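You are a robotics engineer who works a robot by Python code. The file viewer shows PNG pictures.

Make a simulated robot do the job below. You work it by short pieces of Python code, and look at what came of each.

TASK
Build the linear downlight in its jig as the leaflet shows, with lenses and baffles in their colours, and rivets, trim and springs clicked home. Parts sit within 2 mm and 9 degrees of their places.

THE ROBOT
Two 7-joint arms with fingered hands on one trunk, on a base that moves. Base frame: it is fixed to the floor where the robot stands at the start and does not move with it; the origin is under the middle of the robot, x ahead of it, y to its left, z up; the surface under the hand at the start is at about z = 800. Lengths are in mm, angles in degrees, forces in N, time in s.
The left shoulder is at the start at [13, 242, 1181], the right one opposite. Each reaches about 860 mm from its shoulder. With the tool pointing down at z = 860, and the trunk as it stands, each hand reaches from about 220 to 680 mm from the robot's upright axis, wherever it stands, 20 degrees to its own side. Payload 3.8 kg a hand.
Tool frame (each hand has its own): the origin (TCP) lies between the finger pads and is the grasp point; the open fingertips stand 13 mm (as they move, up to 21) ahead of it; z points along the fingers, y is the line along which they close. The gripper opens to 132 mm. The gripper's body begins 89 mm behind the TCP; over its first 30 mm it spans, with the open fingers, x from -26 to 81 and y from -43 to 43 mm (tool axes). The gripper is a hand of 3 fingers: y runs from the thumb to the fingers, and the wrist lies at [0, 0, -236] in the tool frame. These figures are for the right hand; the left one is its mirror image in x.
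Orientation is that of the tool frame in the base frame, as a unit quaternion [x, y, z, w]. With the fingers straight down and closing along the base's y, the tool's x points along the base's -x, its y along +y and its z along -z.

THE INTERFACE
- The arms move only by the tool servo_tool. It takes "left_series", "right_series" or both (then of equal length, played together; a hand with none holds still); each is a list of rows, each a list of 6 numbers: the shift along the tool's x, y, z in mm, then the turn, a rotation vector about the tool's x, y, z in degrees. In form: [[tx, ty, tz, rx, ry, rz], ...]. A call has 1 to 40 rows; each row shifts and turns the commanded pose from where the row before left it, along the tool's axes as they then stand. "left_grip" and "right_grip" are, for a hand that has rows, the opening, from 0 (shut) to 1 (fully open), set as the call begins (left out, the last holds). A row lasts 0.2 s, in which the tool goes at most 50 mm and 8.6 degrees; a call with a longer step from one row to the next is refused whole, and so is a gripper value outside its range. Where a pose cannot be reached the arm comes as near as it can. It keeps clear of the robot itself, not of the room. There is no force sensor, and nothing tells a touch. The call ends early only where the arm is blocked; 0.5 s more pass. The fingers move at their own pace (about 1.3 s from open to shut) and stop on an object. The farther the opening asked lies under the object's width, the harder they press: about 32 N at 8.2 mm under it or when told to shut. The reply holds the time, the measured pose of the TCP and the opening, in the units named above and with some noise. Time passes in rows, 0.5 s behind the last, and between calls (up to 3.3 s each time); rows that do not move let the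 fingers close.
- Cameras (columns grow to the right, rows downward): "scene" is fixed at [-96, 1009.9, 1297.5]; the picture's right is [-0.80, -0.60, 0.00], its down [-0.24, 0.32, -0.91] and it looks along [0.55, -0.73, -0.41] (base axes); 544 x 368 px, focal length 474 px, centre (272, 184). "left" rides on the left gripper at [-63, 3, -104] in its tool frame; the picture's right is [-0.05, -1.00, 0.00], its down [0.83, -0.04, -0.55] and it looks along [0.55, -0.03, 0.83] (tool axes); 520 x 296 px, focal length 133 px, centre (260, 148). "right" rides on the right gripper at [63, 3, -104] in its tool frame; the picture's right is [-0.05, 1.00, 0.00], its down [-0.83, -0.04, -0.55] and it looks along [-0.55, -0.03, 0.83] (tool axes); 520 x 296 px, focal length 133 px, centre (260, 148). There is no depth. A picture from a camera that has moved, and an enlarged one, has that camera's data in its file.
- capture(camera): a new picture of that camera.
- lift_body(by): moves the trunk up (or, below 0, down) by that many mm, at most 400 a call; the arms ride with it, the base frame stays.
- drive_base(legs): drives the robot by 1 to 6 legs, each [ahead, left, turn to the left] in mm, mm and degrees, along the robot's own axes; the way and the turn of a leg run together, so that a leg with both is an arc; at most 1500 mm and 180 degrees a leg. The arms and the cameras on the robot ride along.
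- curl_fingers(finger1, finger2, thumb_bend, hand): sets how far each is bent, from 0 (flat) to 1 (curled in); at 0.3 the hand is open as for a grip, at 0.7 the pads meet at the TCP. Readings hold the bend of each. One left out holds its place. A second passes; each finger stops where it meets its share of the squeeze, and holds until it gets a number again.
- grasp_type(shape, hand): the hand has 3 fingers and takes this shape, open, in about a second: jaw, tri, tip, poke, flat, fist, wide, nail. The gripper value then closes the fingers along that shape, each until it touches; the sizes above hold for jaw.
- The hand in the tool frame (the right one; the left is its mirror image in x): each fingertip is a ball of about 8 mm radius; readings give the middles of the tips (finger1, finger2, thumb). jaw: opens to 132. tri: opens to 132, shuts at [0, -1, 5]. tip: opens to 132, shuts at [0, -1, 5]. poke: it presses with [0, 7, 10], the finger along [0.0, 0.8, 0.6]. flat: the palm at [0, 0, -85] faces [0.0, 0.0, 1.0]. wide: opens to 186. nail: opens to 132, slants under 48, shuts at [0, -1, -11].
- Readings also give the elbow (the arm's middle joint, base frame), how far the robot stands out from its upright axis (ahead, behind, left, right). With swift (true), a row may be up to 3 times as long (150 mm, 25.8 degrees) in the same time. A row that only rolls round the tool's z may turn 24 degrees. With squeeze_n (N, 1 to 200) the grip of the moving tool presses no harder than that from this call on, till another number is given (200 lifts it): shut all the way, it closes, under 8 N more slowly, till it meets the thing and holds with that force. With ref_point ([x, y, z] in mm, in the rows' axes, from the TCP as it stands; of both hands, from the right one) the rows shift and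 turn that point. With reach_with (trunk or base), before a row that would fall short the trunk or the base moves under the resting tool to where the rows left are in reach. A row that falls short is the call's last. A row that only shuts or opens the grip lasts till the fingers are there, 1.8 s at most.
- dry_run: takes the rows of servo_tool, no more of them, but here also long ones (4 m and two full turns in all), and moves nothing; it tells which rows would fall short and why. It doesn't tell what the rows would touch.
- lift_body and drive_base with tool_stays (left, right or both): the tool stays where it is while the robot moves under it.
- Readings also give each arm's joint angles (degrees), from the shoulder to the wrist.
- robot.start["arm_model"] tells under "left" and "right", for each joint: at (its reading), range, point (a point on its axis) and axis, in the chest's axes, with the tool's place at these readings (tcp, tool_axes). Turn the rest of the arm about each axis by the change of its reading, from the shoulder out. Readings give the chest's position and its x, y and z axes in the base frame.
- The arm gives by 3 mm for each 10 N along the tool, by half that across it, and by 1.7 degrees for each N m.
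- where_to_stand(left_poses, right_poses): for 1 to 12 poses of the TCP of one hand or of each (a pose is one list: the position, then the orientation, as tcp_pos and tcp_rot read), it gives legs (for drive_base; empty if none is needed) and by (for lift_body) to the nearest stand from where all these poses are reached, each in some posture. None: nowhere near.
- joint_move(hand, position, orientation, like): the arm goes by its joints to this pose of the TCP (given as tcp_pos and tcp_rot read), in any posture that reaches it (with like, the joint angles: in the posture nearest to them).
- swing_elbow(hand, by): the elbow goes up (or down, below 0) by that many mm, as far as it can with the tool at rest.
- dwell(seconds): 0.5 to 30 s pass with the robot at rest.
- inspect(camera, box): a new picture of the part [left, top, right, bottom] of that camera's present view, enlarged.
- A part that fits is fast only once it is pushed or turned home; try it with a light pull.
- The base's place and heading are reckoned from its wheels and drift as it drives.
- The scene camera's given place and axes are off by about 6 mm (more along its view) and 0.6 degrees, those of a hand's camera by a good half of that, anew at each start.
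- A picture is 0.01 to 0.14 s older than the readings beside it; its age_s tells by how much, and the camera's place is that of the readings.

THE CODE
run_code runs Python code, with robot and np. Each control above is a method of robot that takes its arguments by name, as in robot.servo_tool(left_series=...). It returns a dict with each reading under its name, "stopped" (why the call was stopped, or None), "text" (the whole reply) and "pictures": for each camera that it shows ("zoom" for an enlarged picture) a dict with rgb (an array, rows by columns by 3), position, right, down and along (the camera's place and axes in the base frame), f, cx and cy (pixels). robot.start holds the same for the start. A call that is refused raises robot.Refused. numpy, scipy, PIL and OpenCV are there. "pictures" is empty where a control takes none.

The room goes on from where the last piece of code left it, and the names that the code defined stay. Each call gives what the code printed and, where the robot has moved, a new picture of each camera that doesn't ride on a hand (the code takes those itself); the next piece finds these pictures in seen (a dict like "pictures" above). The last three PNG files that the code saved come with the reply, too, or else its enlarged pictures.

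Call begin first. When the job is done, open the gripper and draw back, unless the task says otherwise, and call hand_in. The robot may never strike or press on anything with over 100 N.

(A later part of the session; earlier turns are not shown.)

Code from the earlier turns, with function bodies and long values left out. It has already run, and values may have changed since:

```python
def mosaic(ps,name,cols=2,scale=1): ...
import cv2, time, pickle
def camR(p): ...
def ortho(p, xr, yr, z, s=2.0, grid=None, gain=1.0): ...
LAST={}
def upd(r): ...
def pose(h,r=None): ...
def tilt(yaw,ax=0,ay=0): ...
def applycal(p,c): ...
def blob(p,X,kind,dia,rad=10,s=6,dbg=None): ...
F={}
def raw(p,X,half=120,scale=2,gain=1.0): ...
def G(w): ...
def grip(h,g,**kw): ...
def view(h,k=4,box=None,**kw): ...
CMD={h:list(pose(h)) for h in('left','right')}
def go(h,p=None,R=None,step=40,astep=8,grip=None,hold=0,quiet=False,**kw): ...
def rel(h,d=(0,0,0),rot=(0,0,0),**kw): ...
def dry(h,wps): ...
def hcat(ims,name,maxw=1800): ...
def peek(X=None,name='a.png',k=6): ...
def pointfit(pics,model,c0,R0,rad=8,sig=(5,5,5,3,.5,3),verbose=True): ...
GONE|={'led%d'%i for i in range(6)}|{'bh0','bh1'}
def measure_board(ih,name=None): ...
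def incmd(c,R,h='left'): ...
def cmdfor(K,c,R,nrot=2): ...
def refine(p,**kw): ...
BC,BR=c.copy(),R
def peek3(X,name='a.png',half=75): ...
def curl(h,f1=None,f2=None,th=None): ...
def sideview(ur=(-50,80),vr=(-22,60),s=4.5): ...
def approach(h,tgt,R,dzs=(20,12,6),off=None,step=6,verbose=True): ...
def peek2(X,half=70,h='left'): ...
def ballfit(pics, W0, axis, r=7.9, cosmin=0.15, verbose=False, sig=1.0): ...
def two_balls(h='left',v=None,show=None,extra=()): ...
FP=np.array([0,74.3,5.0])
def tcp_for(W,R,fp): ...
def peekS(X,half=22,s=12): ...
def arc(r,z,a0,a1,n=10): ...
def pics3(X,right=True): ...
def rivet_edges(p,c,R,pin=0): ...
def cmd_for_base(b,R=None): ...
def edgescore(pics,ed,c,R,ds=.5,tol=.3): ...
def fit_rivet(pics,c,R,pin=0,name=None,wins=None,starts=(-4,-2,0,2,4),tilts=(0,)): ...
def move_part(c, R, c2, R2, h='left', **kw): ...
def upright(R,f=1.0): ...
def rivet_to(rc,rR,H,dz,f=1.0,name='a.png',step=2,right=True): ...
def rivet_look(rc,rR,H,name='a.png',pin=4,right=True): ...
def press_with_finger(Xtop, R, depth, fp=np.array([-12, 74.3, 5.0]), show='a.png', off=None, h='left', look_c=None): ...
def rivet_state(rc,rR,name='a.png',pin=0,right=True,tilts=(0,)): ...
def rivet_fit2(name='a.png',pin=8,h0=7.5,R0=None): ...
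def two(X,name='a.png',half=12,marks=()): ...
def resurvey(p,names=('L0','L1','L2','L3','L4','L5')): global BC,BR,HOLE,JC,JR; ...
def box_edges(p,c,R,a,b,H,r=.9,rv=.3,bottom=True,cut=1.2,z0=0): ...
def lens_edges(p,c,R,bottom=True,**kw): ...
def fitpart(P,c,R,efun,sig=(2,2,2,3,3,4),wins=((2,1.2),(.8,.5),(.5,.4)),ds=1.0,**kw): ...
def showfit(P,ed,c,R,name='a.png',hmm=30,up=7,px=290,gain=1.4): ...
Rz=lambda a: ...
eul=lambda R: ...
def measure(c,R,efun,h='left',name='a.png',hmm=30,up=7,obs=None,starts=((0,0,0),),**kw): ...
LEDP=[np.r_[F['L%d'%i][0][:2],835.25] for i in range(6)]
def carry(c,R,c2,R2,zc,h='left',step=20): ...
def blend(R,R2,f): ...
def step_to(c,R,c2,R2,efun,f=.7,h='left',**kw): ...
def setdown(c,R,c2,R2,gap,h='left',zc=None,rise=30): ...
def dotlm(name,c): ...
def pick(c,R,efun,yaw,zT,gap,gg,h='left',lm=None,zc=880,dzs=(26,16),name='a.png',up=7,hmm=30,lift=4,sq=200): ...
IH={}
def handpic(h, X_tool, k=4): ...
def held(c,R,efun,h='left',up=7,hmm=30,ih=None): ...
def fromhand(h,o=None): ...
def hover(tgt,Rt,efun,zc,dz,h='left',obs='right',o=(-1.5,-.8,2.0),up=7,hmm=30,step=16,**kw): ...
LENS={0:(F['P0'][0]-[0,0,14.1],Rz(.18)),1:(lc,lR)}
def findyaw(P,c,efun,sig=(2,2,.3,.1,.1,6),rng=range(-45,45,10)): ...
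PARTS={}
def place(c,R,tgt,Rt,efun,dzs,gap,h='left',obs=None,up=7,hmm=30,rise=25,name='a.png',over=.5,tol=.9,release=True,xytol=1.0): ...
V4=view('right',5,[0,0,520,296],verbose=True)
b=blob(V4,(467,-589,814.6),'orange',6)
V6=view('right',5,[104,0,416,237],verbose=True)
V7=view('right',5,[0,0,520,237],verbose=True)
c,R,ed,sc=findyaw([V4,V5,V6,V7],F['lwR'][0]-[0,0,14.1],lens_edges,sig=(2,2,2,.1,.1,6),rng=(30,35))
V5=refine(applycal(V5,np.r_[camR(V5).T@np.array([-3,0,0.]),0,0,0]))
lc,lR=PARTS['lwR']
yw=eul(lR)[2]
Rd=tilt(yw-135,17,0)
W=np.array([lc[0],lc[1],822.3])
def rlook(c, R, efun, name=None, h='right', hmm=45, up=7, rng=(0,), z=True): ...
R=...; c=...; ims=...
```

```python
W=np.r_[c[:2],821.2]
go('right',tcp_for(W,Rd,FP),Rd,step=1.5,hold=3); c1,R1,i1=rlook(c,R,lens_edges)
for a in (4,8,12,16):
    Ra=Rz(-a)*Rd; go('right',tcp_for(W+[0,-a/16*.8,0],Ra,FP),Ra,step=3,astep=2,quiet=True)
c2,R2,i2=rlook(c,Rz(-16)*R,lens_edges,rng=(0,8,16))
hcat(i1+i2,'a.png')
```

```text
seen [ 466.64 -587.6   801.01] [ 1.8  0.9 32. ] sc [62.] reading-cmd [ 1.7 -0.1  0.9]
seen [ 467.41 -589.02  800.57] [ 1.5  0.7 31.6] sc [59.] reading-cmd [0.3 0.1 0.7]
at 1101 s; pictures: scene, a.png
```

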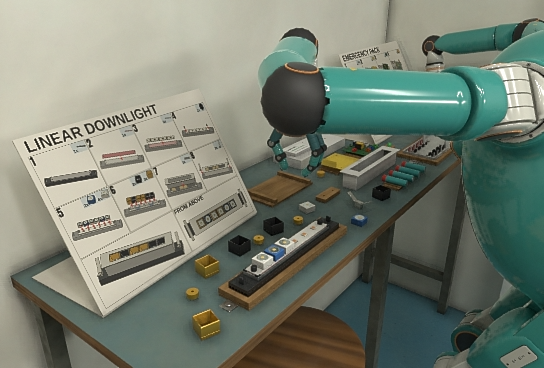

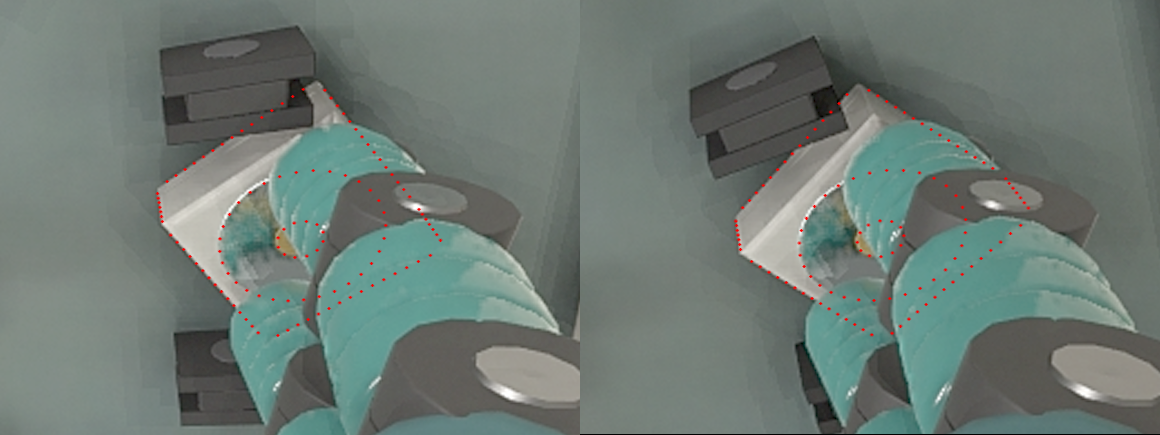

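```python
rel('right',[0,0,30],step=4,hold=1)
def simpush(c,th,b,ang,dist,cc=16.,mu=1.0):
    c=np.array(c,float); b=np.array(b,float); d=np.array([np.cos(np.radians(ang)),np.sin(np.radians(ang))]); th=np.radians(th); mc=9
    for i in range(int(dist/.05)):
        n=np.array([np.cos(th),np.sin(th)]); t=np.array([-n[1],n[0]]); b=b+d*.05; pen=21-(b-c)@n
        if pen>0:
            r=n*13+t*((b-c)@t); rp=np.array([-r[1],r[0]]); M=np.eye(2)+np.outer(rp,rp)/cc**2; f=np.linalg.solve(M,d*.05)
            if abs(f@t)>mu*abs(f@n): f=-n+t*mu*np.sign(f@t); f*=(d@n*.05)/(n@M@f)
            c=c+f; th+=rp@f/cc**2
        for cl,ys in (((450.5,468.5),(-572,-562)),((450.5,468.5),(-622,-612))):
            P=np.array([(x,y) for x in np.linspace(*cl,19) for y in ys])-c; n=np.array([np.cos(th),np.sin(th)]); t=np.array([-n[1],n[0]])
            if i*.05>4: mc=min(mc,(np.maximum(abs(P@n),abs(P@t))-13).min())
    return c.round(1),np.degrees(th).round(1),b.round(1),((b-c)@t).round(1),round(mc,1)
th=32.4; n=np.array([np.cos(np.radians(th)),np.sin(np.radians(th))]); t=np.array([-n[1],n[0]]); c0=np.array([467.15,-588.8])
for cc in (11,17):
  for s in (-10,-8):
    for ang in (190,200,210,220):
        print(cc,s,ang,[simpush(c0,th,c0+21*n+s*t,ang,D,cc) for D in (10,18)])
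```

```text
11 -10 190 [(array([ 457.6, -588.5]), np.float64(25.2), array([ 480.4, -587.7]), np.float64(-9.0), np.float64(-0.7)), (array([ 450.1, -588. ]), np.float64(18.1), array([ 472.5, -589.1]), np.float64(-8.0), np.float64(-0.7))]
11 -10 200 [(array([ 458.2, -589. ]), np.float64(20.8), array([ 480.8, -589.4]), np.float64(-8.4), np.float64(-0.4)), (array([ 451.5, -588.9]), np.float64(9.4), array([ 473.3, -592.1]), np.float64(-6.8), np.float64(-0.4))]
11 -10 210 [(array([ 459.2, -589.6]), np.float64(16.8), array([ 481.6, -591. ]), np.float64(-7.8), np.float64(0.3)), (array([ 453.5, -590. ]), np.float64(2.0), array([ 474.7, -595. ]), np.float64(-5.8), np.float64(0.3))]
11 -10 220 [(array([ 460.4, -590.2]), np.float64(13.5), array([ 482.6, -592.4]), np.float64(-7.4), np.float64(1.0)), (array([ 455.9, -591.2]), np.float64(-4.0), array([ 476.5, -597.6]), np.float64(-4.9), np.float64(1.0))]
11 -8 190 [(array([ 457.3, -589.4]), np.float64(28.0), array([ 479.3, -586. ]), np.float64(-7.4), np.float64(-0.5)), (array([ 449.5, -589.6]), np.float64(23.6), array([ 471.4, -587.4]), np.float64(-6.8), np.float64(-0.5))]
11 -8 200 [(array([ 457.8, -589.8]), np.float64(23.3), array([ 479.8, -587.7]), np.float64(-6.7), np.float64(-0.1)), (array([ 450.5, -590.4]), np.float64(14.4), array([ 472.3, -590.5]), np.float64(-5.5), np.float64(-0.1))]
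11 -8 210 [(array([ 458.7, -590.3]), np.float64(18.9), array([ 480.5, -589.3]), np.float64(-6.1), np.float64(0.3)), (array([ 452.2, -591.2]), np.float64(6.1), array([ 473.6, -593.3]), np.float64(-4.3), np.float64(0.3))]
11 -8 220 [(array([ 459.8, -590.8]), np.float64(15.2), array([ 481.5, -590.7]), np.float64(-5.6), np.float64(1.0)), (array([ 454.4, -592.2]), np.float64(-0.8), array([ 475.4, -595.9]), np.float64(-3.4), np.float64(1.0))]
17 -10 190 [(array([ 457.5, -589.2]), np.float64(27.6), array([ 480.4, -587.7]), np.float64(-9.3), np.float64(-0.6)), (array([ 449.8, -589.4]), np.float64(23.2), array([ 472.5, -589.1]), np.float64(-8.7), np.float64(-0.6))]
17 -10 200 [(array([ 458. , -590.1]), np.float64(24.7), array([ 480.8, -589.4]), np.float64(-8.9), np.float64(-0.1)), (array([ 450.9, -590.9]), np.float64(17.6), array([ 473.3, -592.1]), np.float64(-7.9), np.float64(-0.1))]
17 -10 210 [(array([ 458.9, -590.9]), np.float64(22.0), array([ 481.6, -591. ]), np.float64(-8.5), np.float64(0.3)), (array([ 452.6, -592.5]), np.float64(12.7), array([ 474.7, -595. ]), np.float64(-7.3), np.float64(0.3))]
17 -10 220 [(array([ 460. , -591.8]), np.float64(19.7), array([ 482.6, -592.4]), np.float64(-8.2), np.float64(1.0)), (array([ 454.7, -594.1]), np.float64(8.7), array([ 476.5, -597.6]), np.float64(-6.7), np.float64(1.0))]
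17 -8 190 [(array([ 457.3, -589.8]), np.float64(29.5), array([ 479.3, -586. ]), np.float64(-7.6), np.float64(-0.4)), (array([ 449.4, -590.5]), np.float64(26.9), array([ 471.4, -587.4]), np.float64(-7.2), np.float64(-0.4))]
17 -8 200 [(array([ 457.8, -590.7]), np.float64(26.5), array([ 479.8, -587.7]), np.float64(-7.2), np.float64(-0.0)), (array([ 450.3, -592. ]), np.float64(21.1), array([ 472.3, -590.5]), np.float64(-6.4), np.float64(-0.0))]
17 -8 210 [(array([ 458.6, -591.5]), np.float64(23.7), array([ 480.5, -589.3]), np.float64(-6.8), np.float64(0.3)), (array([ 451.8, -593.6]), np.float64(15.9), array([ 473.6, -593.3]), np.float64(-5.7), np.float64(0.3))]
17 -8 220 [(array([ 459.6, -592.3]), np.float64(21.2), array([ 481.5, -590.7]), np.float64(-6.4), np.float64(1.0)), (array([ 453.8, -595.1]), np.float64(11.4), array([ 475.4, -595.9]), np.float64(-5.1), np.float64(1.0))]
at 1103 s; pictures: scene
```

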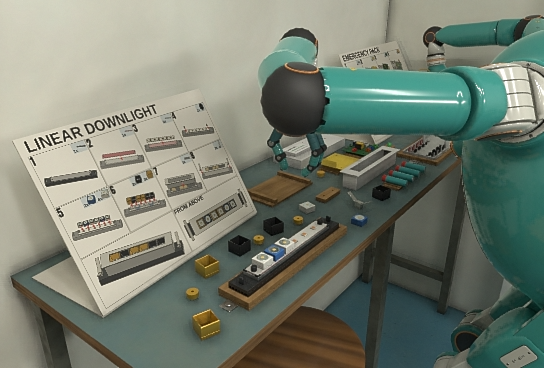

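```python
r=curl('right',None,0.8); print(r['right_fingertips'])
Rp=tilt(-90,17,0); fpR=np.array([12,74.3,5.])
c,R=np.array([467.3,-588.7,801.3]),Rz(32.3); ims=[]
def ballpos(c,R,s,g): return c[:2]+R.apply([21+g,s,0])[:2]
for z in (838,826):
    go('right',tcp_for(np.r_[ballpos(c,R,-9.5,2.5),z],Rp,fpR),Rp,step=6,astep=4,hold=2); c,R,im=rlook(c,R,lens_edges)
ims+=im
B=np.r_[ballpos(c,R,-9.5,2.5),c[2]+10.3]; print(B)
go('right',tcp_for(B,Rp,fpR),Rp,step=2.5,hold=2); c,R,im=rlook(c,R,lens_edges); ims+=im
hcat(ims,'a.png')
```

```text
[[11.6, 73.9, 6.1], [-12.5, 4.3, 2.9], [-0.7, -75.1, 4.8]]
seen [ 468.4  -589.09  802.59] [ 0.2  0.3 32.1] sc [160.] reading-cmd [ 0.5 -0.4 -1.3]
seen [ 468.23 -588.46  802.18] [ 0.1  0.2 32.1] sc [158.] reading-cmd [-0.1 -0.4 -0.5]
[ 493.18 -584.02  812.48]
seen [ 468.1  -588.3   802.48] [ 0.2  0.1 32.1] sc [158.] reading-cmd [ 1.2 -1.2 -1.1]
at 1111 s; pictures: scene, a.png
```

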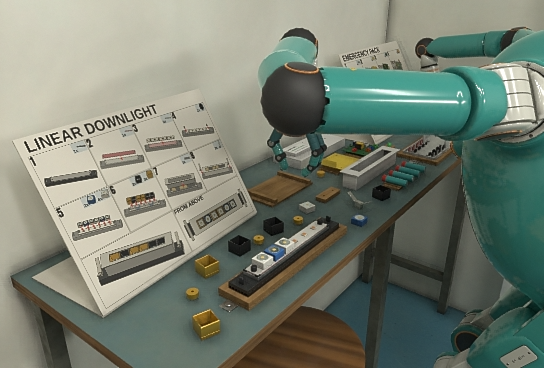

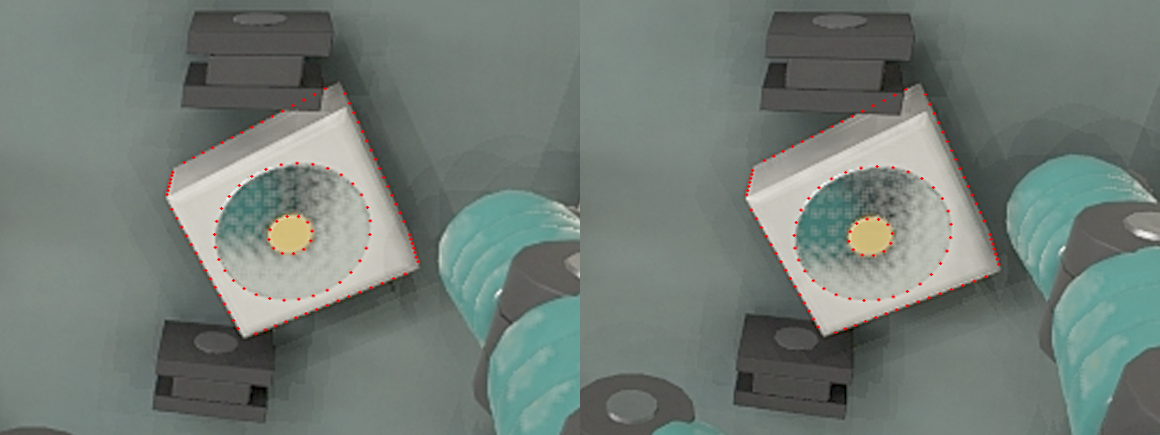

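```python
d=lambda a:np.array([np.cos(np.radians(a)),np.sin(np.radians(a)),0]); ims=[]
rel('right',d(212)*2.5,step=1,quiet=True); rel('right',d(222)*4,step=1,hold=2,quiet=True)
c,R,im=rlook(c+[-2.7,-.8,0],Rz(-6)*R,lens_edges,rng=(-3,0,3)); ims+=im
rel('right',d(222)*4,step=1,hold=2,quiet=True)
c,R,im=rlook(c+[-2.7,-.8,0],Rz(-6)*R,lens_edges,rng=(-3,0,3)); ims+=im
hcat(ims,'a.png')
```

```text
seen [ 465.48 -589.96  802.65] [ 0.2  0.1 27.4] sc [155.] reading-cmd [-0.4 -0.3 -0.3]
seen [ 462.79 -591.6   802.59] [ 0.3  0.1 23. ] sc [154.] reading-cmd [-0.6 -0.4 -1.9]
at 1116 s; pictures: scene, a.png
```

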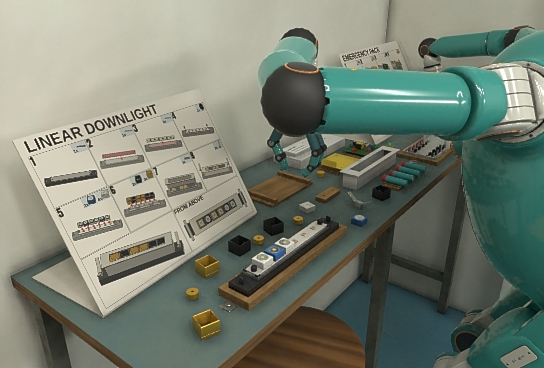

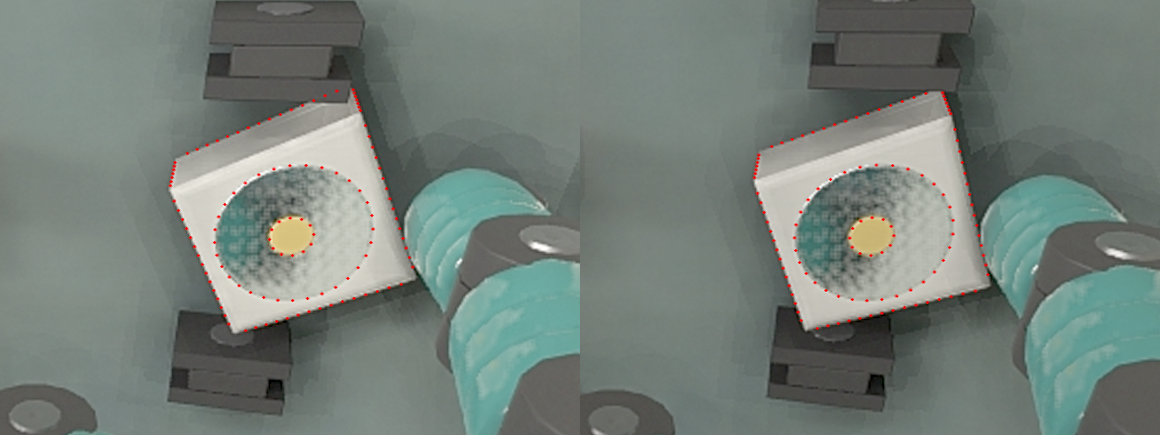

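```python
th=23; n=np.array([np.cos(np.radians(th)),np.sin(np.radians(th))]); t=np.array([-n[1],n[0]]); c0=np.array([461.9,-592.0])
for s in (-12,):
    for ang in (205,215,225,235,245):
        print(s,ang,*[tuple(np.round(np.hstack(simpush(c0,th,c0+21*n+s*t,ang,D,17,1.2)),1).tolist()) for D in (7,10,13)],sep='\n   ')
```

```text
-12
   205
   (456.6, -592.5, 14.3, 479.6, -597.8, -10.8, 3.2)
   (454.4, -592.8, 10.3, 476.9, -599.1, -10.2, 3.2)
   (452.2, -593.0, 6.2, 474.1, -600.3, -9.7, 3.2)
-12
   215
   (457.3, -593.2, 13.0, 480.2, -598.9, -10.6, 2.8)
   (455.5, -593.8, 8.5, 477.7, -600.6, -10.0, 2.8)
   (453.7, -594.4, 3.9, 475.3, -602.3, -9.3, 2.8)
-12
   225
   (458.2, -593.9, 12.0, 481.0, -599.8, -10.5, 2.5)
   (456.8, -594.8, 7.2, 478.8, -601.9, -9.8, 2.5)
   (455.4, -595.8, 2.3, 476.7, -604.0, -9.1, 2.5)
-12
   235
   (459.3, -594.6, 11.5, 481.9, -600.6, -10.4, 2.0)
   (458.2, -595.8, 6.4, 480.2, -603.0, -9.7, 2.0)
   (457.3, -597.0, 1.4, 478.5, -605.5, -9.0, 1.8)
-12
   245
   (460.3, -595.1, 11.3, 483.0, -601.2, -10.5, 1.6)
   (459.6, -596.2, 6.9, 481.7, -603.9, -10.3, 1.6)
   (458.9, -597.2, 2.9, 480.4, -606.6, -10.5, 1.3)
at 1116 s; pictures: none, as the robot has not moved
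```

```python
B=np.r_[ballpos(c,R,-11.8,1.8),812.6]
rel('right',d(23)*2.5,step=1.5,quiet=True); go('right',tcp_for(B,Rp,fpR),Rp,step=1.5,hold=1); ims=[]
rel('right',d(203)*2.3,step=1,quiet=True); rel('right',d(225)*5,step=1,hold=2,quiet=True)
c,R,im=rlook(c+[-2.7,-1.4,0],Rz(-7)*R,lens_edges,rng=(-3,0,3)); ims+=im
rel('right',d(225)*5,step=1,hold=2,quiet=True)
c,R,im=rlook(c+[-2.5,-1.4,0],Rz(-7)*R,lens_edges,rng=(-3,0,3)); ims+=im
rel('right',d(10)*3,step=1.5,quiet=True); rel('right',[0,0,45],step=5,quiet=True)
go('right',(452,-592,880),tilt(-90+eul(R)[2]),step=15,grip=G(33),hold=8)
c,R,im=rlook(c,R,lens_edges,hmm=60); ims+=im
hcat(ims,'a.png')
```

```text
seen [ 459.81 -593.32  801.98] [ 0.2 -0.1 15.6] sc [145.] reading-cmd [-0.3  0.3 -0.9]
seen [ 456.97 -594.81  802.35] [ 0.  -0.1  9.8] sc [147.] reading-cmd [ 0.3  0.5 -2. ]
seen [ 457.47 -594.64  803.16] [ 0.3 -0.1 10. ] sc [162.] reading-cmd [-2.2 -0.5 -1.8]
at 1128 s; pictures: scene, a.png
```

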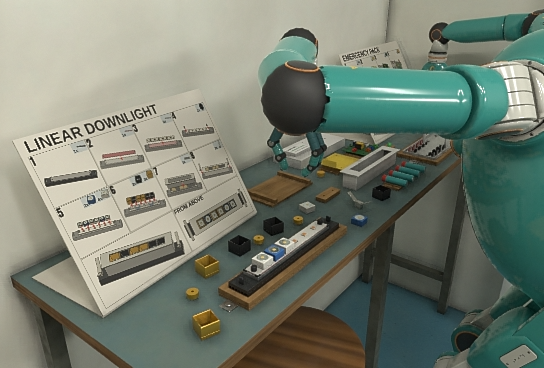

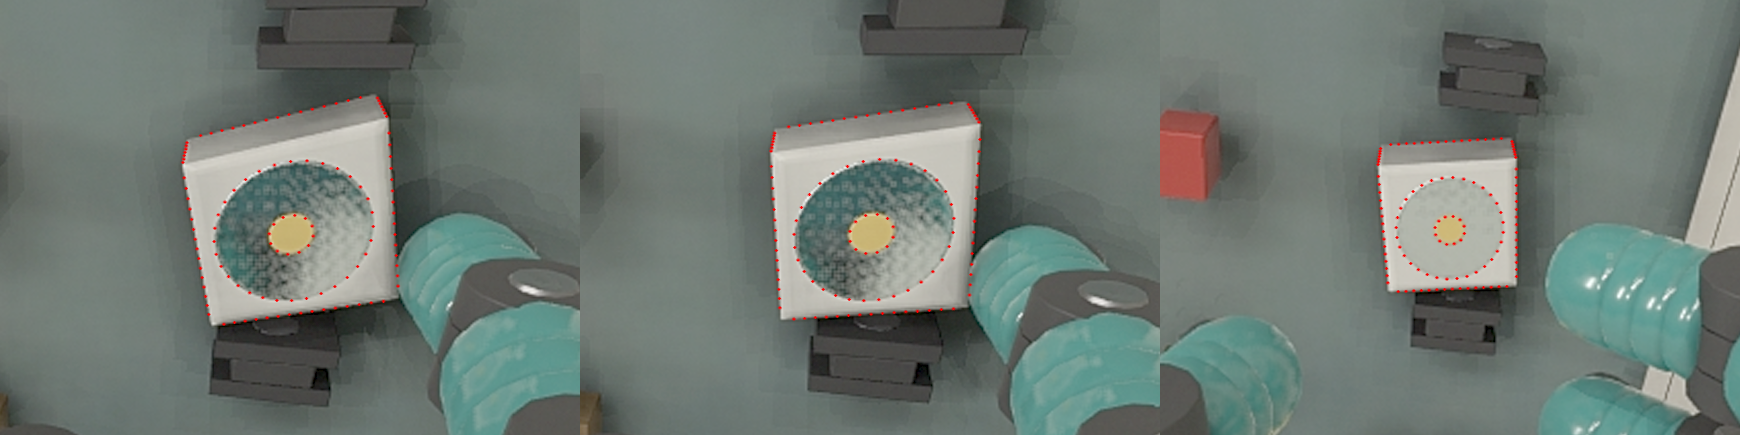

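```python
def rapproach(c,R,efun,yaw,zin,dzs=(30,16),h='right',up=7,hmm=45):
    ims=[]
    for dz in tuple(dzs)+(0,):
        yaw+=(eul(R)[2]-yaw+45)%90-45
        r=go(h,c+[0,0,zin+dz],tilt(yaw),step=5 if dz else 2.5,astep=4,hold=2,quiet=True); assert not r['stopped']
        c,R,im=rlook(c,R,efun,h=h,hmm=hmm,up=up); ims+=im; print('  in hand',CMD[h][1].inv().apply(c-CMD[h][0]).round(2))
    return c,R,ims
def rclose(c,R,efun,zin,gg,h='right',lift=4,up=7,hmm=30):
    e=c+[0,0,zin]-CMD[h][0]
    if np.abs(e).max()>.4: rel(h,np.clip(e,-2,2)*[1,1,.6],step=1,hold=2,quiet=True)
    grip(h,G(gg),squeeze_n=200); rel(h,hold=4,quiet=True); r=rel(h,[0,0,lift],step=1.5,hold=2,quiet=True); print('gap',r[h+'_finger_gap'],r[h+'_fingertips'])
    return held(None,None,efun,h,up=up,hmm=hmm,ih=(np.array([0,0,zin]),CMD[h][1].inv()*R))[1]
GONE.add('lwR')
c,R,ims=rapproach(c,R,lens_edges,-80,15.4)
hcat(ims,'a.png')
```

```text
seen [ 458.04 -595.11  802.74] [0.5 0.1 9.7] sc [165.] reading-cmd [-0.5  0.4 -1.7]
  in hand [-0.56  0.48 45.81]
seen [ 458.84 -594.91  803.23] [0.8 0.3 9.8] sc [172.] reading-cmd [-1.7  0.5 -3.2]
  in hand [ 0.07  0.81 30.92]
seen [ 458.26 -594.55  801.55] [1.  0.5 9.8] sc [170.] reading-cmd [-2.3  0.6 -1.1]
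  in hand [ 0.46 -0.5  17.07]
at 1134 s; pictures: scene, a.png
```

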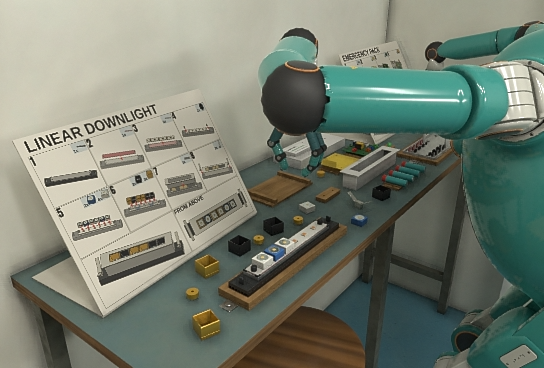

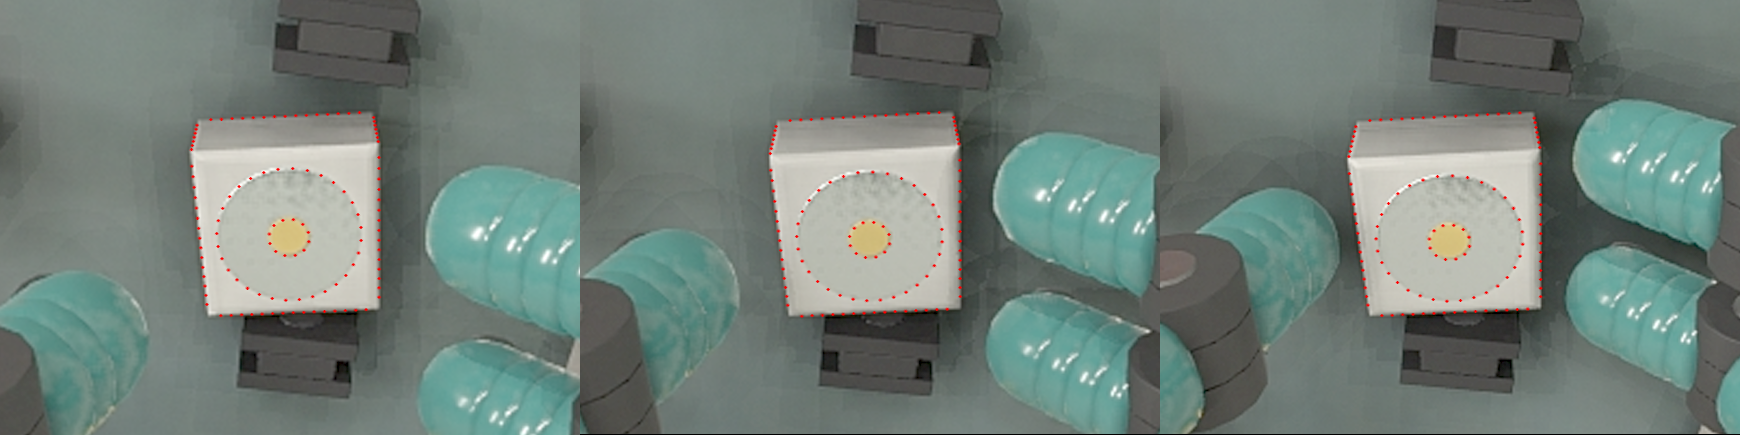

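```python
im=rclose(c,R,lens_edges,15.4,21.3)
rel('right',[0,0,4],step=2,hold=8,quiet=True); ih,im2=held(None,None,lens_edges,'right',ih=IH['right'],hmm=50)
hcat(im+im2,'a.png')
for yaw in (-90,-45,0,90):
  for p in ((380,-10),(380,60),(400,150),(470,150),(300,110)):
    print(yaw,p,dry('right',[((400,-450,900),tilt(-60)),((380,-200,900),tilt(yaw)),(p+(900,),tilt(yaw)),(p+(816,),tilt(yaw))])[:150])
```

```text
gap 22.8 [[11.6, 19.3, 5.4], [-12.2, 19.2, 5.2], [0.1, -20.2, 3.9]]
held [ 0.35  0.23 15.82] [-1.3 -0.9  1.1] sc [137.]
held [ 0.4   0.24 15.79] [-1.3 -1.2  1. ] sc [138.]
-90 (380, -10) every row is in reach
-90 (380, 60) every row is in reach
-90 (400, 150) every row is in reach
-90 (470, 150) every row is in reach
-90 (300, 110) every row is in reach
-45 (380, -10) every row is in reach
-45 (380, 60) every row is in reach
-45 (400, 150) every row is in reach
-45 (470, 150) every row is in reach
-45 (300, 110) every row is in reach
0 (380, -10) every row is in reach
0 (380, 60) every row is in reach
0 (400, 150) every row is in reach
0 (470, 150) every row is in reach
0 (300, 110) every row is in reach
90 (380, -10) every row is in reach
90 (380, 60) every row is in reach
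90 (400, 150) every row is in reach
90 (470, 150) every row is in reach
90 (300, 110) every row is in reach
at 1141 s; pictures: scene, a.png
```

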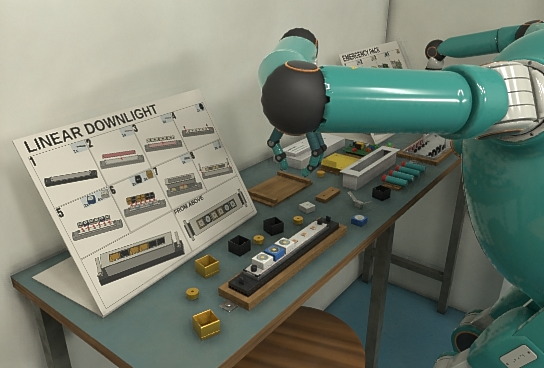

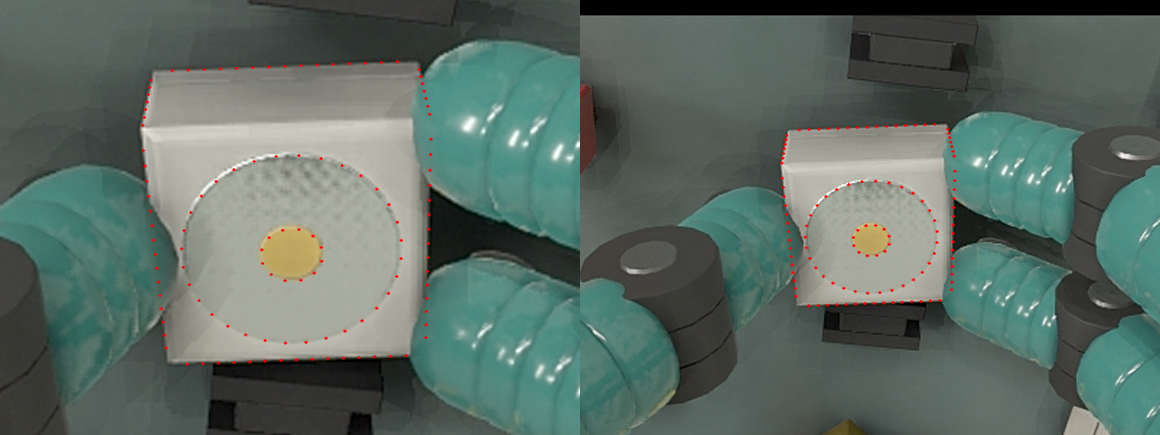

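```python
rel('right',[0,0,45],step=4,quiet=True)
go('left',(380,560,960),tilt(90),step=30,hold=1)
wp=[((440,-450,878),tilt(-85)),((440,-100,878),tilt(-90)),((400,200,878),tilt(-90)),((340.1,309,878),tilt(-90)),((340.1,309,850),tilt(-90))]
print(dry('right',wp))
held(None,None,lens_edges,'right',ih=IH['right']);
```

```text
every row is in reach
held [ 0.28  0.19 16.02] [-1.5 -1.2  1.2] sc [130.]
at 1146 s; pictures: scene, 5072_zoom.png
```

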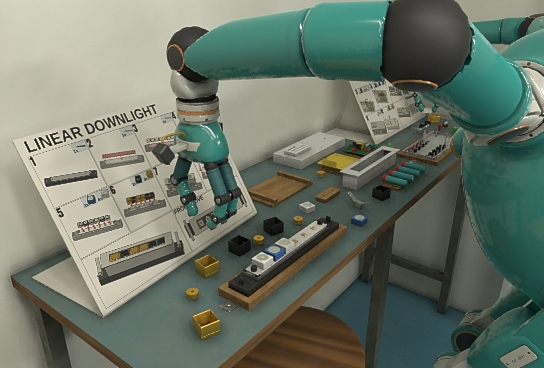

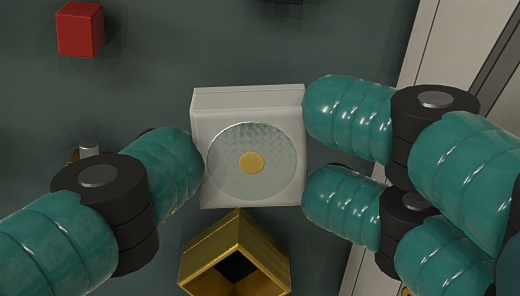

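```python
for p,R_ in wp[:3]:
    r=go('right',p,R_,step=18,astep=3,quiet=True); assert not r['stopped']; print(r['right_finger_gap'],(pose('right')[0]-p).round(1))
    assert r['right_finger_gap']>21.6
GONE.add('L5')
lc,lR=hover(LEDP[5],BR,lens_edges,864,18,h='right',obs='left',o=(0,0,-1),name='b.png')
print(LAST['right_joint angles'],LAST['right_elbow'])
```

```text
23.3 [-0.9  0.3 -2.2]
23.3 [-1.2 -0.1 -1.6]
23.3 [-2.3  0.5  0.6]
held [ 0.22  0.17 16.31] [-1.8 -1.5  1.2] sc [108.]
part [337.38 309.45 853.82] [-0.58 -0.68  0.36] sc [ 68. 104. 101.] in hand [ 0.12  0.29 16.28] [  -1.34   -0.68 -179.25] off [-2.82  0.47 -0.47  0.21 -0.18 -0.  ] 4
err [-2.69  0.46 18.57]
[120.3, -22.5, -64.5, 39.0, 78.0, -92.8, 84.1] [277.2, 19.8, 1098.4]
at 1162 s; pictures: scene, b.png
```

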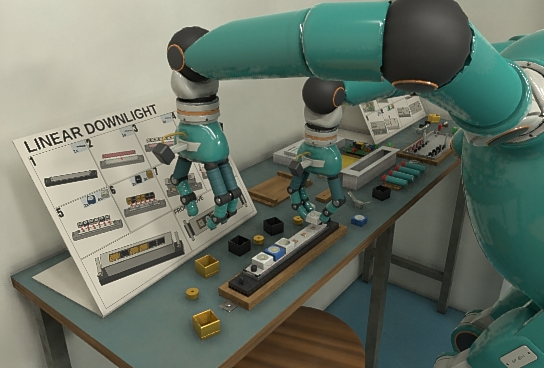

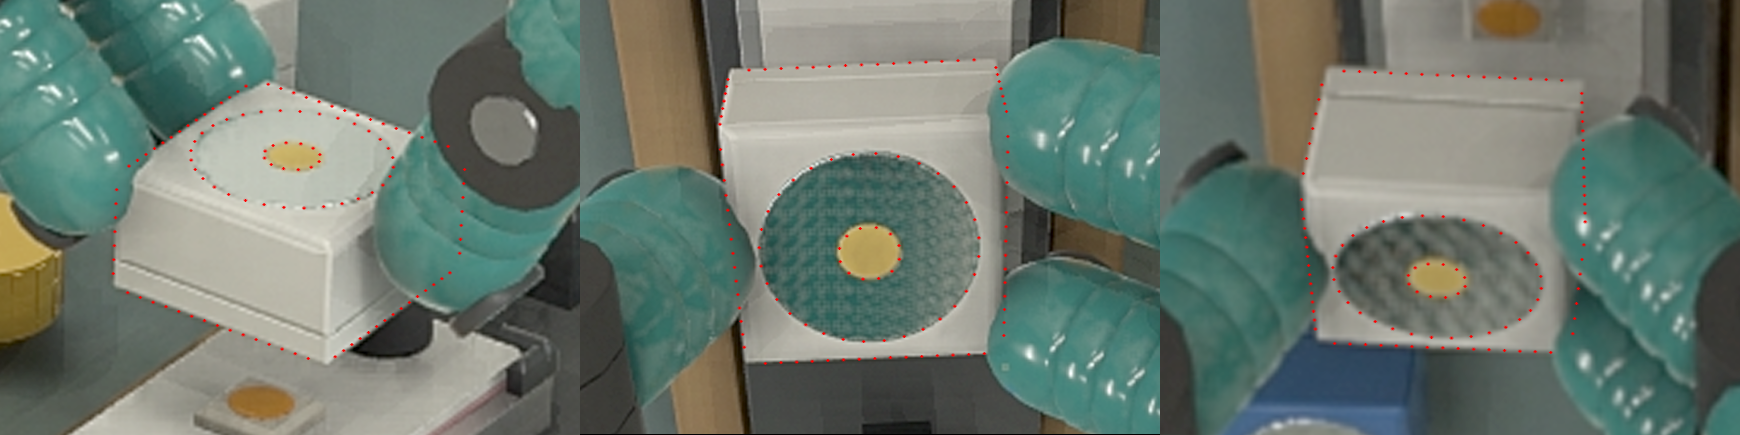

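```python
lc,lR,ok=place(lc,lR,LEDP[5],BR,lens_edges,(12,7,3.6),36,h='right',obs='left')
LENS[5]=(lc,lR)
if ok: F['P5']=[lc+lR.apply([0,0,14.1]),'orange',6]
```

```text
part [339.58 308.16 847.78] [-0.62 -0.38  0.2 ] sc [ 71. 105. 100.] in hand [ 0.09  0.41 16.33] [  -0.74   -0.32 -179.42] off [-3.38 -0.23  0.15 -0.06  0.04  0.09] 4
 err [-0.49 -0.83 12.53]
part [339.5  309.15 842.6 ] [-0.51 -0.46 -0.11] sc [ 90. 108.  67.] in hand [ 0.22  0.53 16.07] [  -0.46   -0.06 -179.31] off [-3.88  0.13  0.04 -0.09  0.01  0.05] 3
 err [-0.57  0.16  7.35]
part [340.04 308.8  838.41] [-0.45 -0.16  0.05] sc [ 86. 112.  86.] in hand [ 0.16  0.44 16.13] [  -0.67   -0.13 -179.37] off [-3.5  -0.01 -0.54 -0.29 -0.07  0.12] 3
 err [-0.03 -0.19  3.16]
part [340.64 309.4  835.35] [-0.14  0.07 -0.22] sc [ 86. 101.  75.] in hand [ 0.1   0.47 16.2 ] [  -0.65    0.01 -179.14] off [-2.87  0.51  0.42  0.02  0.13  0.11] 3
 down [0.57 0.41 0.1 ]
part [340.71 309.34 835.28] [ 0.11  0.34 -0.22] sc [132. 134. 111.] in hand [ 0.26  0.53 41.01] [  -0.86   -0.23 -179.04] off [-3.08  0.33  0.17  0.03  0.19  0.21] 4
 FINAL [0.63 0.35 0.03] [ 0.1  0.3 -0.2]
at 1177 s; pictures: scene, a.png
```

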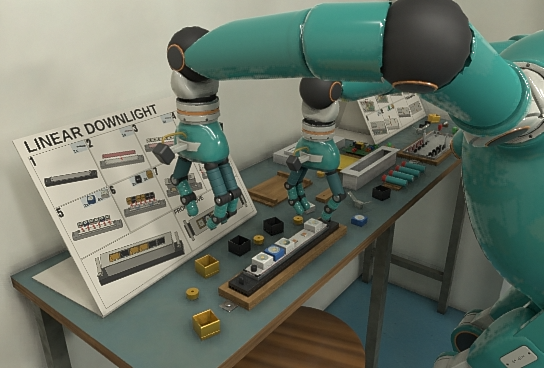

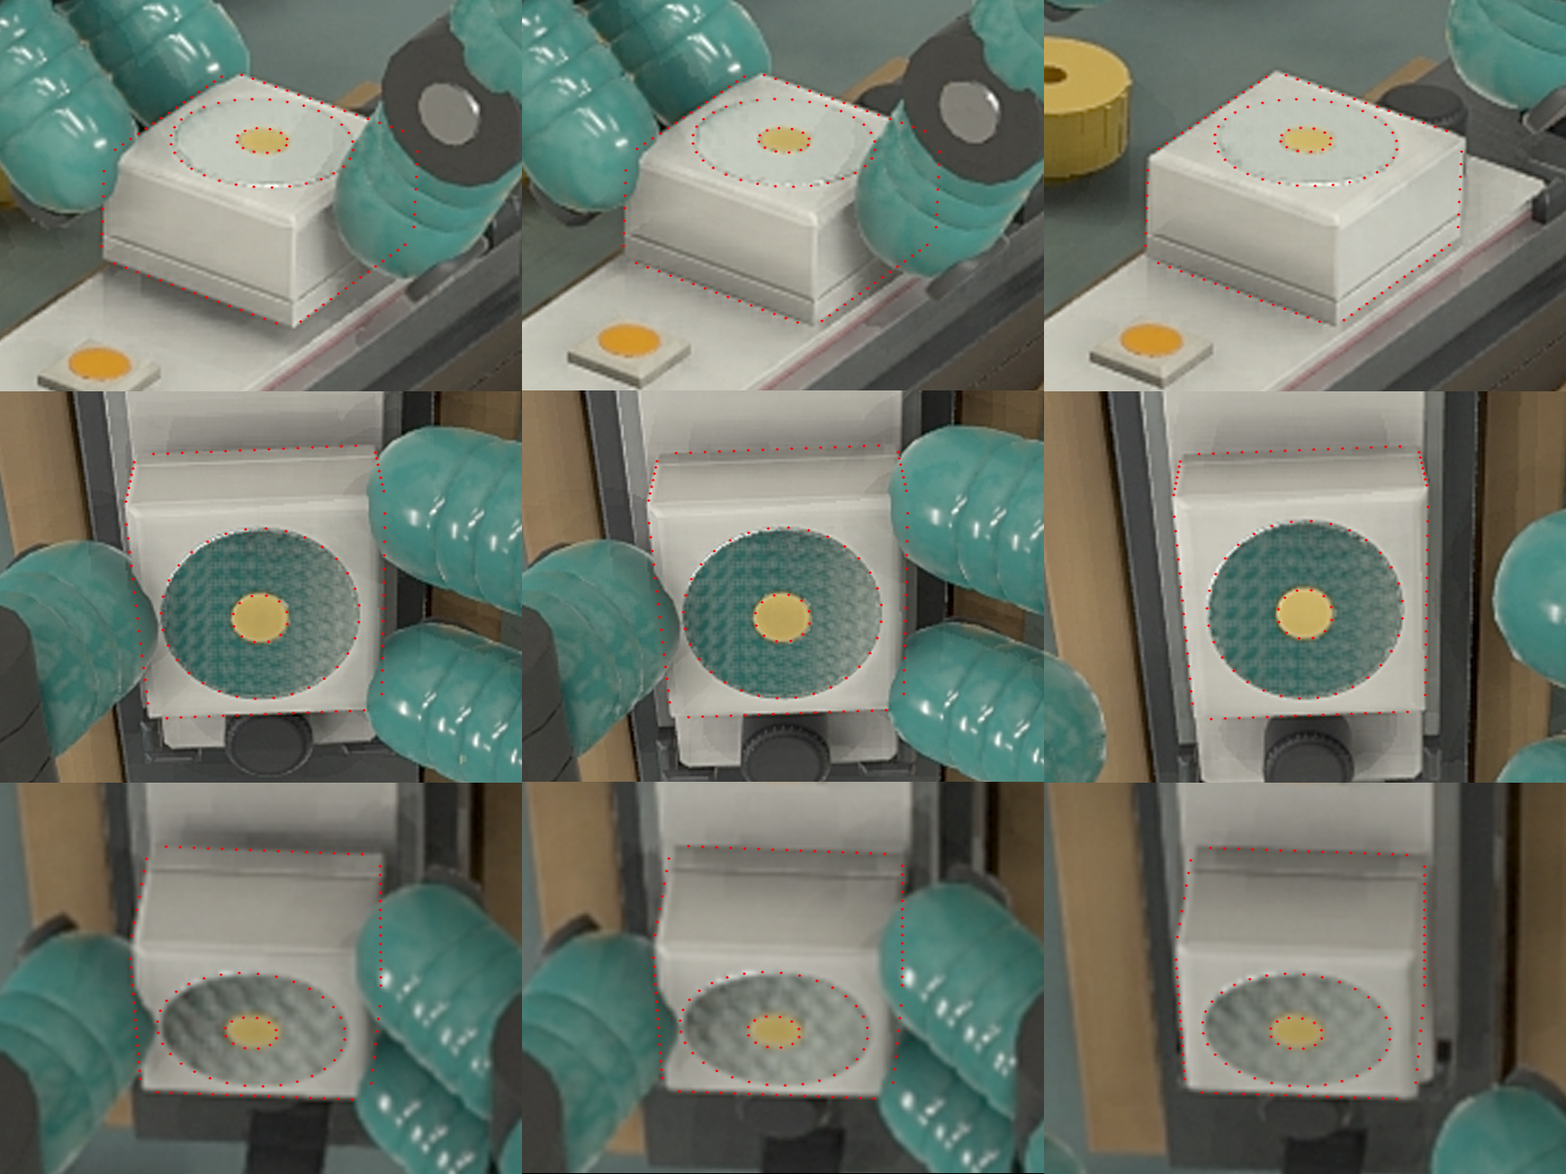

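```python
rel('right',[0,0,40],step=10,quiet=True)
go('right',(400,100,930),tilt(-90),step=30,quiet=True); go('right',(400,-300,950),tilt(-70),step=35,quiet=True)
c,R=PARTS['lwB']
lc,lR=pick(c,R,lens_edges,90+eul(R)[2],816.2,36,21.3,lm='lwB',lift=4,zc=900)
if abs(IH['left'][0][0])<1.0 and 13.5<IH['left'][0][2]<17:
    GONE.add('L3')
    lc,lR=hover(LEDP[3],BR,lens_edges,860,18,name='b.png',obs=None,o=(0,0,0))
```

```text
part [430.33 194.8  800.73] [  0.52   0.36 -15.03] sc [111. 166.] in hand [-1.49 -1.5  41.25] [-0.26 -0.52  0.22] off [-1.83 -1.03 -0.21  0.02  0.09  0.  ] 2
part [430.42 194.72 800.64] [  0.66   0.45 -15.02] sc [ 96. 137.] in hand [ 0.24  0.22 31.74] [-0.34 -0.63  0.18] off [-1.47 -0.94 -0.04  0.07  0.19 -0.03] 2
part [430.25 194.9  800.83] [  0.76   0.4  -15.04] sc [ 90. 147.] in hand [ 0.75  1.03 15.09] [-0.3  -0.68  0.23] off [-0.62 -0.37 -0.4   0.15  0.22  0.2 ] 1
trim [-1.2  -0.43  0.28]
gap 23.1 [[-12.3, 19.8, 5.8], [12.1, 19.1, 5.7], [-0.1, -19.7, 4.1]]
held [-0.39  0.06 14.78] [-0.4 -0.6  0.8] sc [122.]
held [-0.19  0.04 15.16] [-0.6 -0.5  0.9] sc [115.]
part [340.09 372.39 853.64] [ 0.67 -1.6   0.18] sc [ 88. 121.] in hand [-0.23  0.07 15.3 ] [ 1.17 -0.82  0.8 ] off [ 0.02 -0.73  0.53  0.31  0.17  0.18] 5
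err [-0.05 -0.6  18.39]
at 1204 s; pictures: scene, a.png, b.png
```

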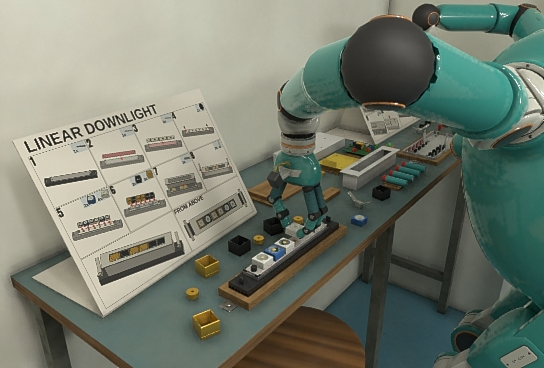

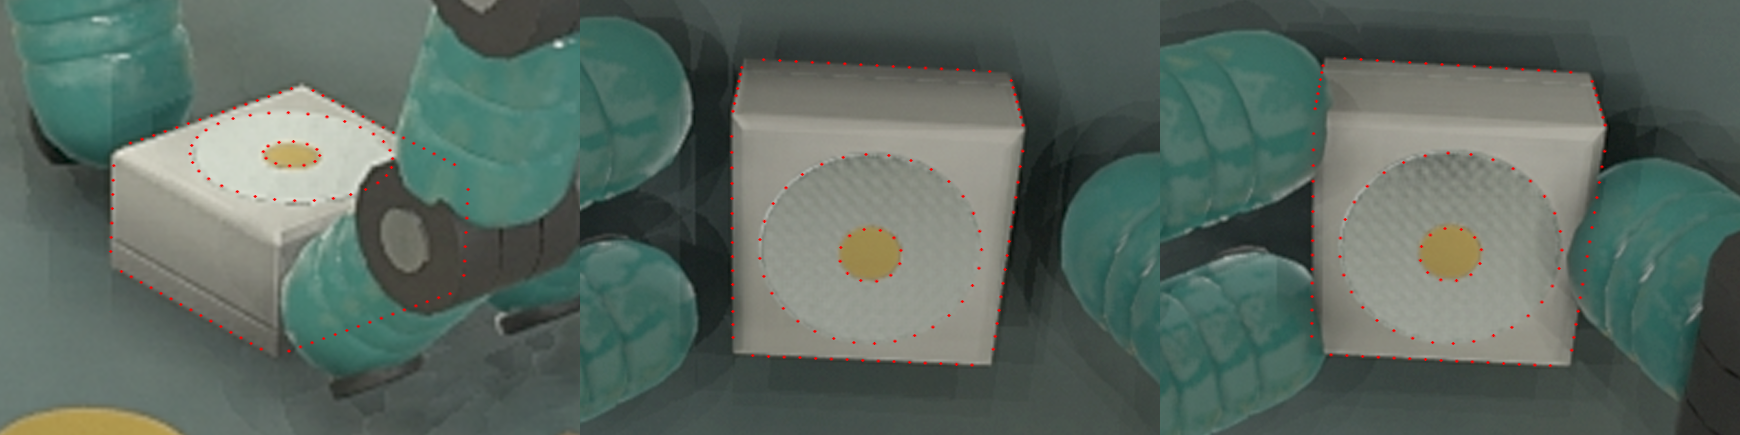

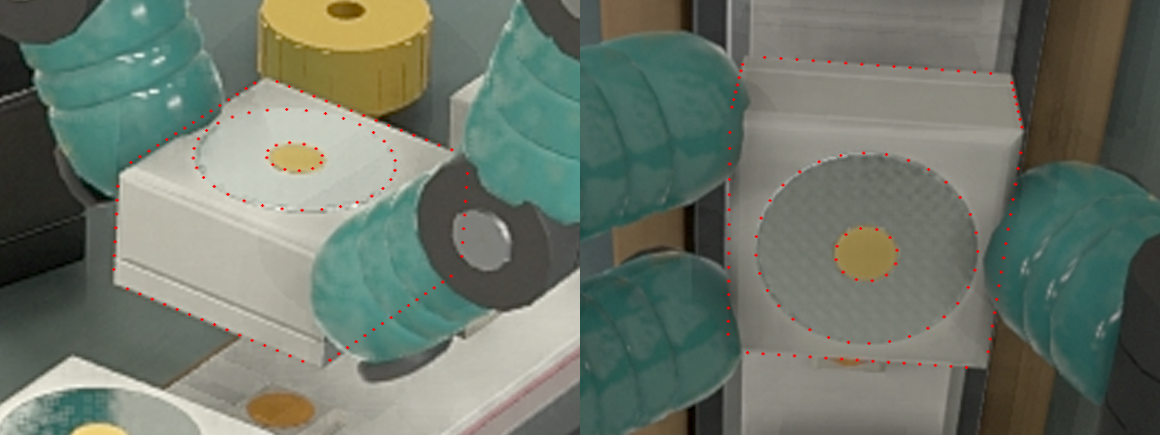

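```python
lc,lR,ok=place(lc,lR,LEDP[3],BR,lens_edges,(12,7,3.6),36,name='c.png')
LENS[3]=(lc,lR)
if ok:
    F['P3']=[lc+lR.apply([0,0,14.1]),'orange',6]
    c,R=PARTS['lb1']
    print(dry('left',[((340,370,900),tilt(90)),((308,176,900),tilt(90)),((308,176,816),tilt(90))]))
    lc,lR=pick(c,R,lens_edges,90+eul(R)[2],816.2,36,21.3,lm='lb1',lift=4,zc=900)
    if abs(IH['left'][0][0])<1.0 and 13.5<IH['left'][0][2]<17:
        GONE.add('L4')
        lc,lR=hover(LEDP[4],BR,lens_edges,860,18,name='b.png',obs=None,o=(0,0,0))
```

```text
part [339.26 372.17 847.32] [ 0.35 -0.05 -0.13] sc [ 82. 134.] in hand [-0.35  0.09 15.52] [ 1.25 -1.16  0.63] off [-0.81 -1.65  0.83  0.32  0.19 -0.06] 5
 err [-0.88 -0.82 12.07]
part [340.18 372.75 842.47] [-0.63  0.01 -0.41] sc [ 68. 134.] in hand [-0.16  0.03 15.23] [ 1.08 -0.18  0.91] off [-0.54 -1.45  0.73  0.53  0.05 -0.11] 6
 err [ 0.04 -0.24  7.22]
part [340.74 373.07 838.77] [-0.86 -0.56  0.42] sc [ 65. 135.] in hand [-0.1  -0.09 15.35] [1.75 0.05 0.62] off [-0.02 -1.07  0.64  0.24  0.15  0.26] 6
 err [0.6  0.08 3.52]
part [339.98 373.11 835.15] [ 0.07  0.08 -0.16] sc [ 65. 127.] in hand [-0.11 -0.11 14.8 ] [ 1.36 -0.9   1.11] off [-0.6  -0.94  0.54 -0.03  0.24  0.35] 5
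 down [-0.16  0.12 -0.1 ]
part [339.69 373.09 835.19] [0.16 1.18 0.11] sc [ 87. 154.] in hand [-0.42 -0.76 39.64] [ 0.41 -0.73  0.58] off [-0.81 -1.1   0.43  0.21  0.38  0.09] 6
 FINAL [-0.45  0.1  -0.06] [0.2 1.2 0.1]
Traceback (most recent call last):
  File "code153", line 1, in <module>
    lc,lR,ok=place(lc,lR,LEDP[3],BR,lens_edges,(12,7,3.6),36,name='c.png')
             ~~~~~^^^^^^^^^^^^^^^^^^^^^^^^^^^^^^^^^^^^^^^^^^^^^^^^^^^^^^^^
  File "code132", line 17, in place
    mosaic([np.vstack(ims[i:i+len(im)]) for i in range(0,len(ims),len(im))],name,cols=3,scale=.9); return c,R,ok
            ~~~~~~~~~^^^^^^^^^^^^^^^^^^
ValueError: all the input array dimensions except for the concatenation axis must match exactly, but along dimension 1, the array at index 0 has size 580 and the array at index 1 has size 579
at 1217 s; pictures: scene, 5352_zoom.png, 5354_zoom.png, 5356_zoom.png
```

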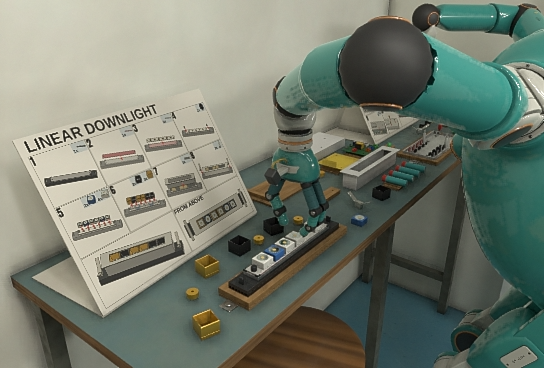

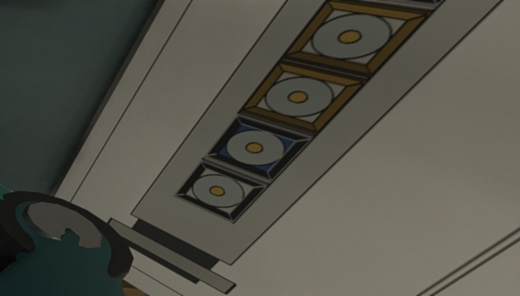

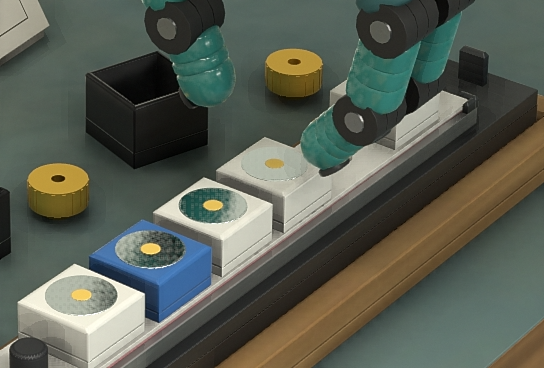

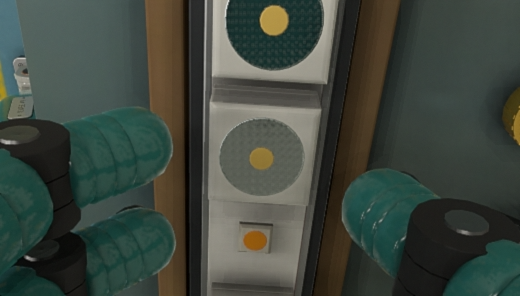

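```python
_showfit=showfit
def showfit(P,ed,c,R,name='a.png',hmm=30,up=7,px=290,gain=1.4):
    ims=[cv2.resize(i,(2*px,int(1.5*px))) for i in _showfit(P,ed,c,R,None,hmm,up,px,gain)]
    if name: hcat(ims,name)
    return ims
LENS[3]=(np.array([339.72,373.09,835.2]),Rz(.1)); F['P3']=[LENS[3][0]+[0,0,14.1],'orange',6]; dotlm('P3',LENS[3][0])
c,R=PARTS['lb1']
print(dry('left',[((340,370,900),tilt(90)),((308,176,900),tilt(90)),((308,176,816),tilt(90))]))
lc,lR=pick(c,R,lens_edges,90+eul(R)[2],816.2,36,21.3,lm='lb1',lift=4,zc=900)
if abs(IH['left'][0][0])<1.0 and 13.5<IH['left'][0][2]<17:
    GONE.add('L4')
    lc,lR=hover(LEDP[4],BR,lens_edges,860,18,name='b.png',obs=None,o=(0,0,0))
```

```text
P3 [339.53 373.16 849.3 ]
every row is in reach
part [307.88 175.68 800.64] [-0.59 -0.26  0.55] sc [164. 162.] in hand [-0.54  1.22 42.07] [ 0.26  0.72 -0.42] off [ 1.12 -0.61  0.51  0.13  0.01 -0.14] 2
part [307.91 175.67 800.63] [-0.59 -0.23  0.56] sc [151. 159.] in hand [-0.05 -1.09 31.93] [0.34 0.69 0.03] off [ 0.01 -0.71  0.86  0.23  0.12  0.19] 2
part [307.91 175.71 800.64] [-0.63 -0.27  0.62] sc [136. 159.] in hand [-0.09 -0.82 15.16] [ 0.34  0.74 -0.03] off [-0.24 -0.75  0.29  0.29  0.13  0.04] 2
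trim [0.8  0.12 0.4 ]
gap 23.6 [[-11.9, 18.7, 5.0], [11.4, 19.4, 5.4], [0.0, -20.0, 4.8]]
held [ 0.13  0.03 13.82] [0.4 1.4 0.2] sc [141.]
held [ 0.1  -0.   13.81] [ 0.5  1.2 -0.1] sc [135.]
part [339.47 339.47 852.14] [ 0.76 -1.42  0.09] sc [105. 106.] in hand [ 0.58  0.12 14.75] [2.1  0.59 0.  ] off [-0.47 -1.1  -0.16  0.13  0.13  0.25] 4
err [-0.64 -1.52 16.89]
at 1239 s; pictures: scene, a.png, b.png
```

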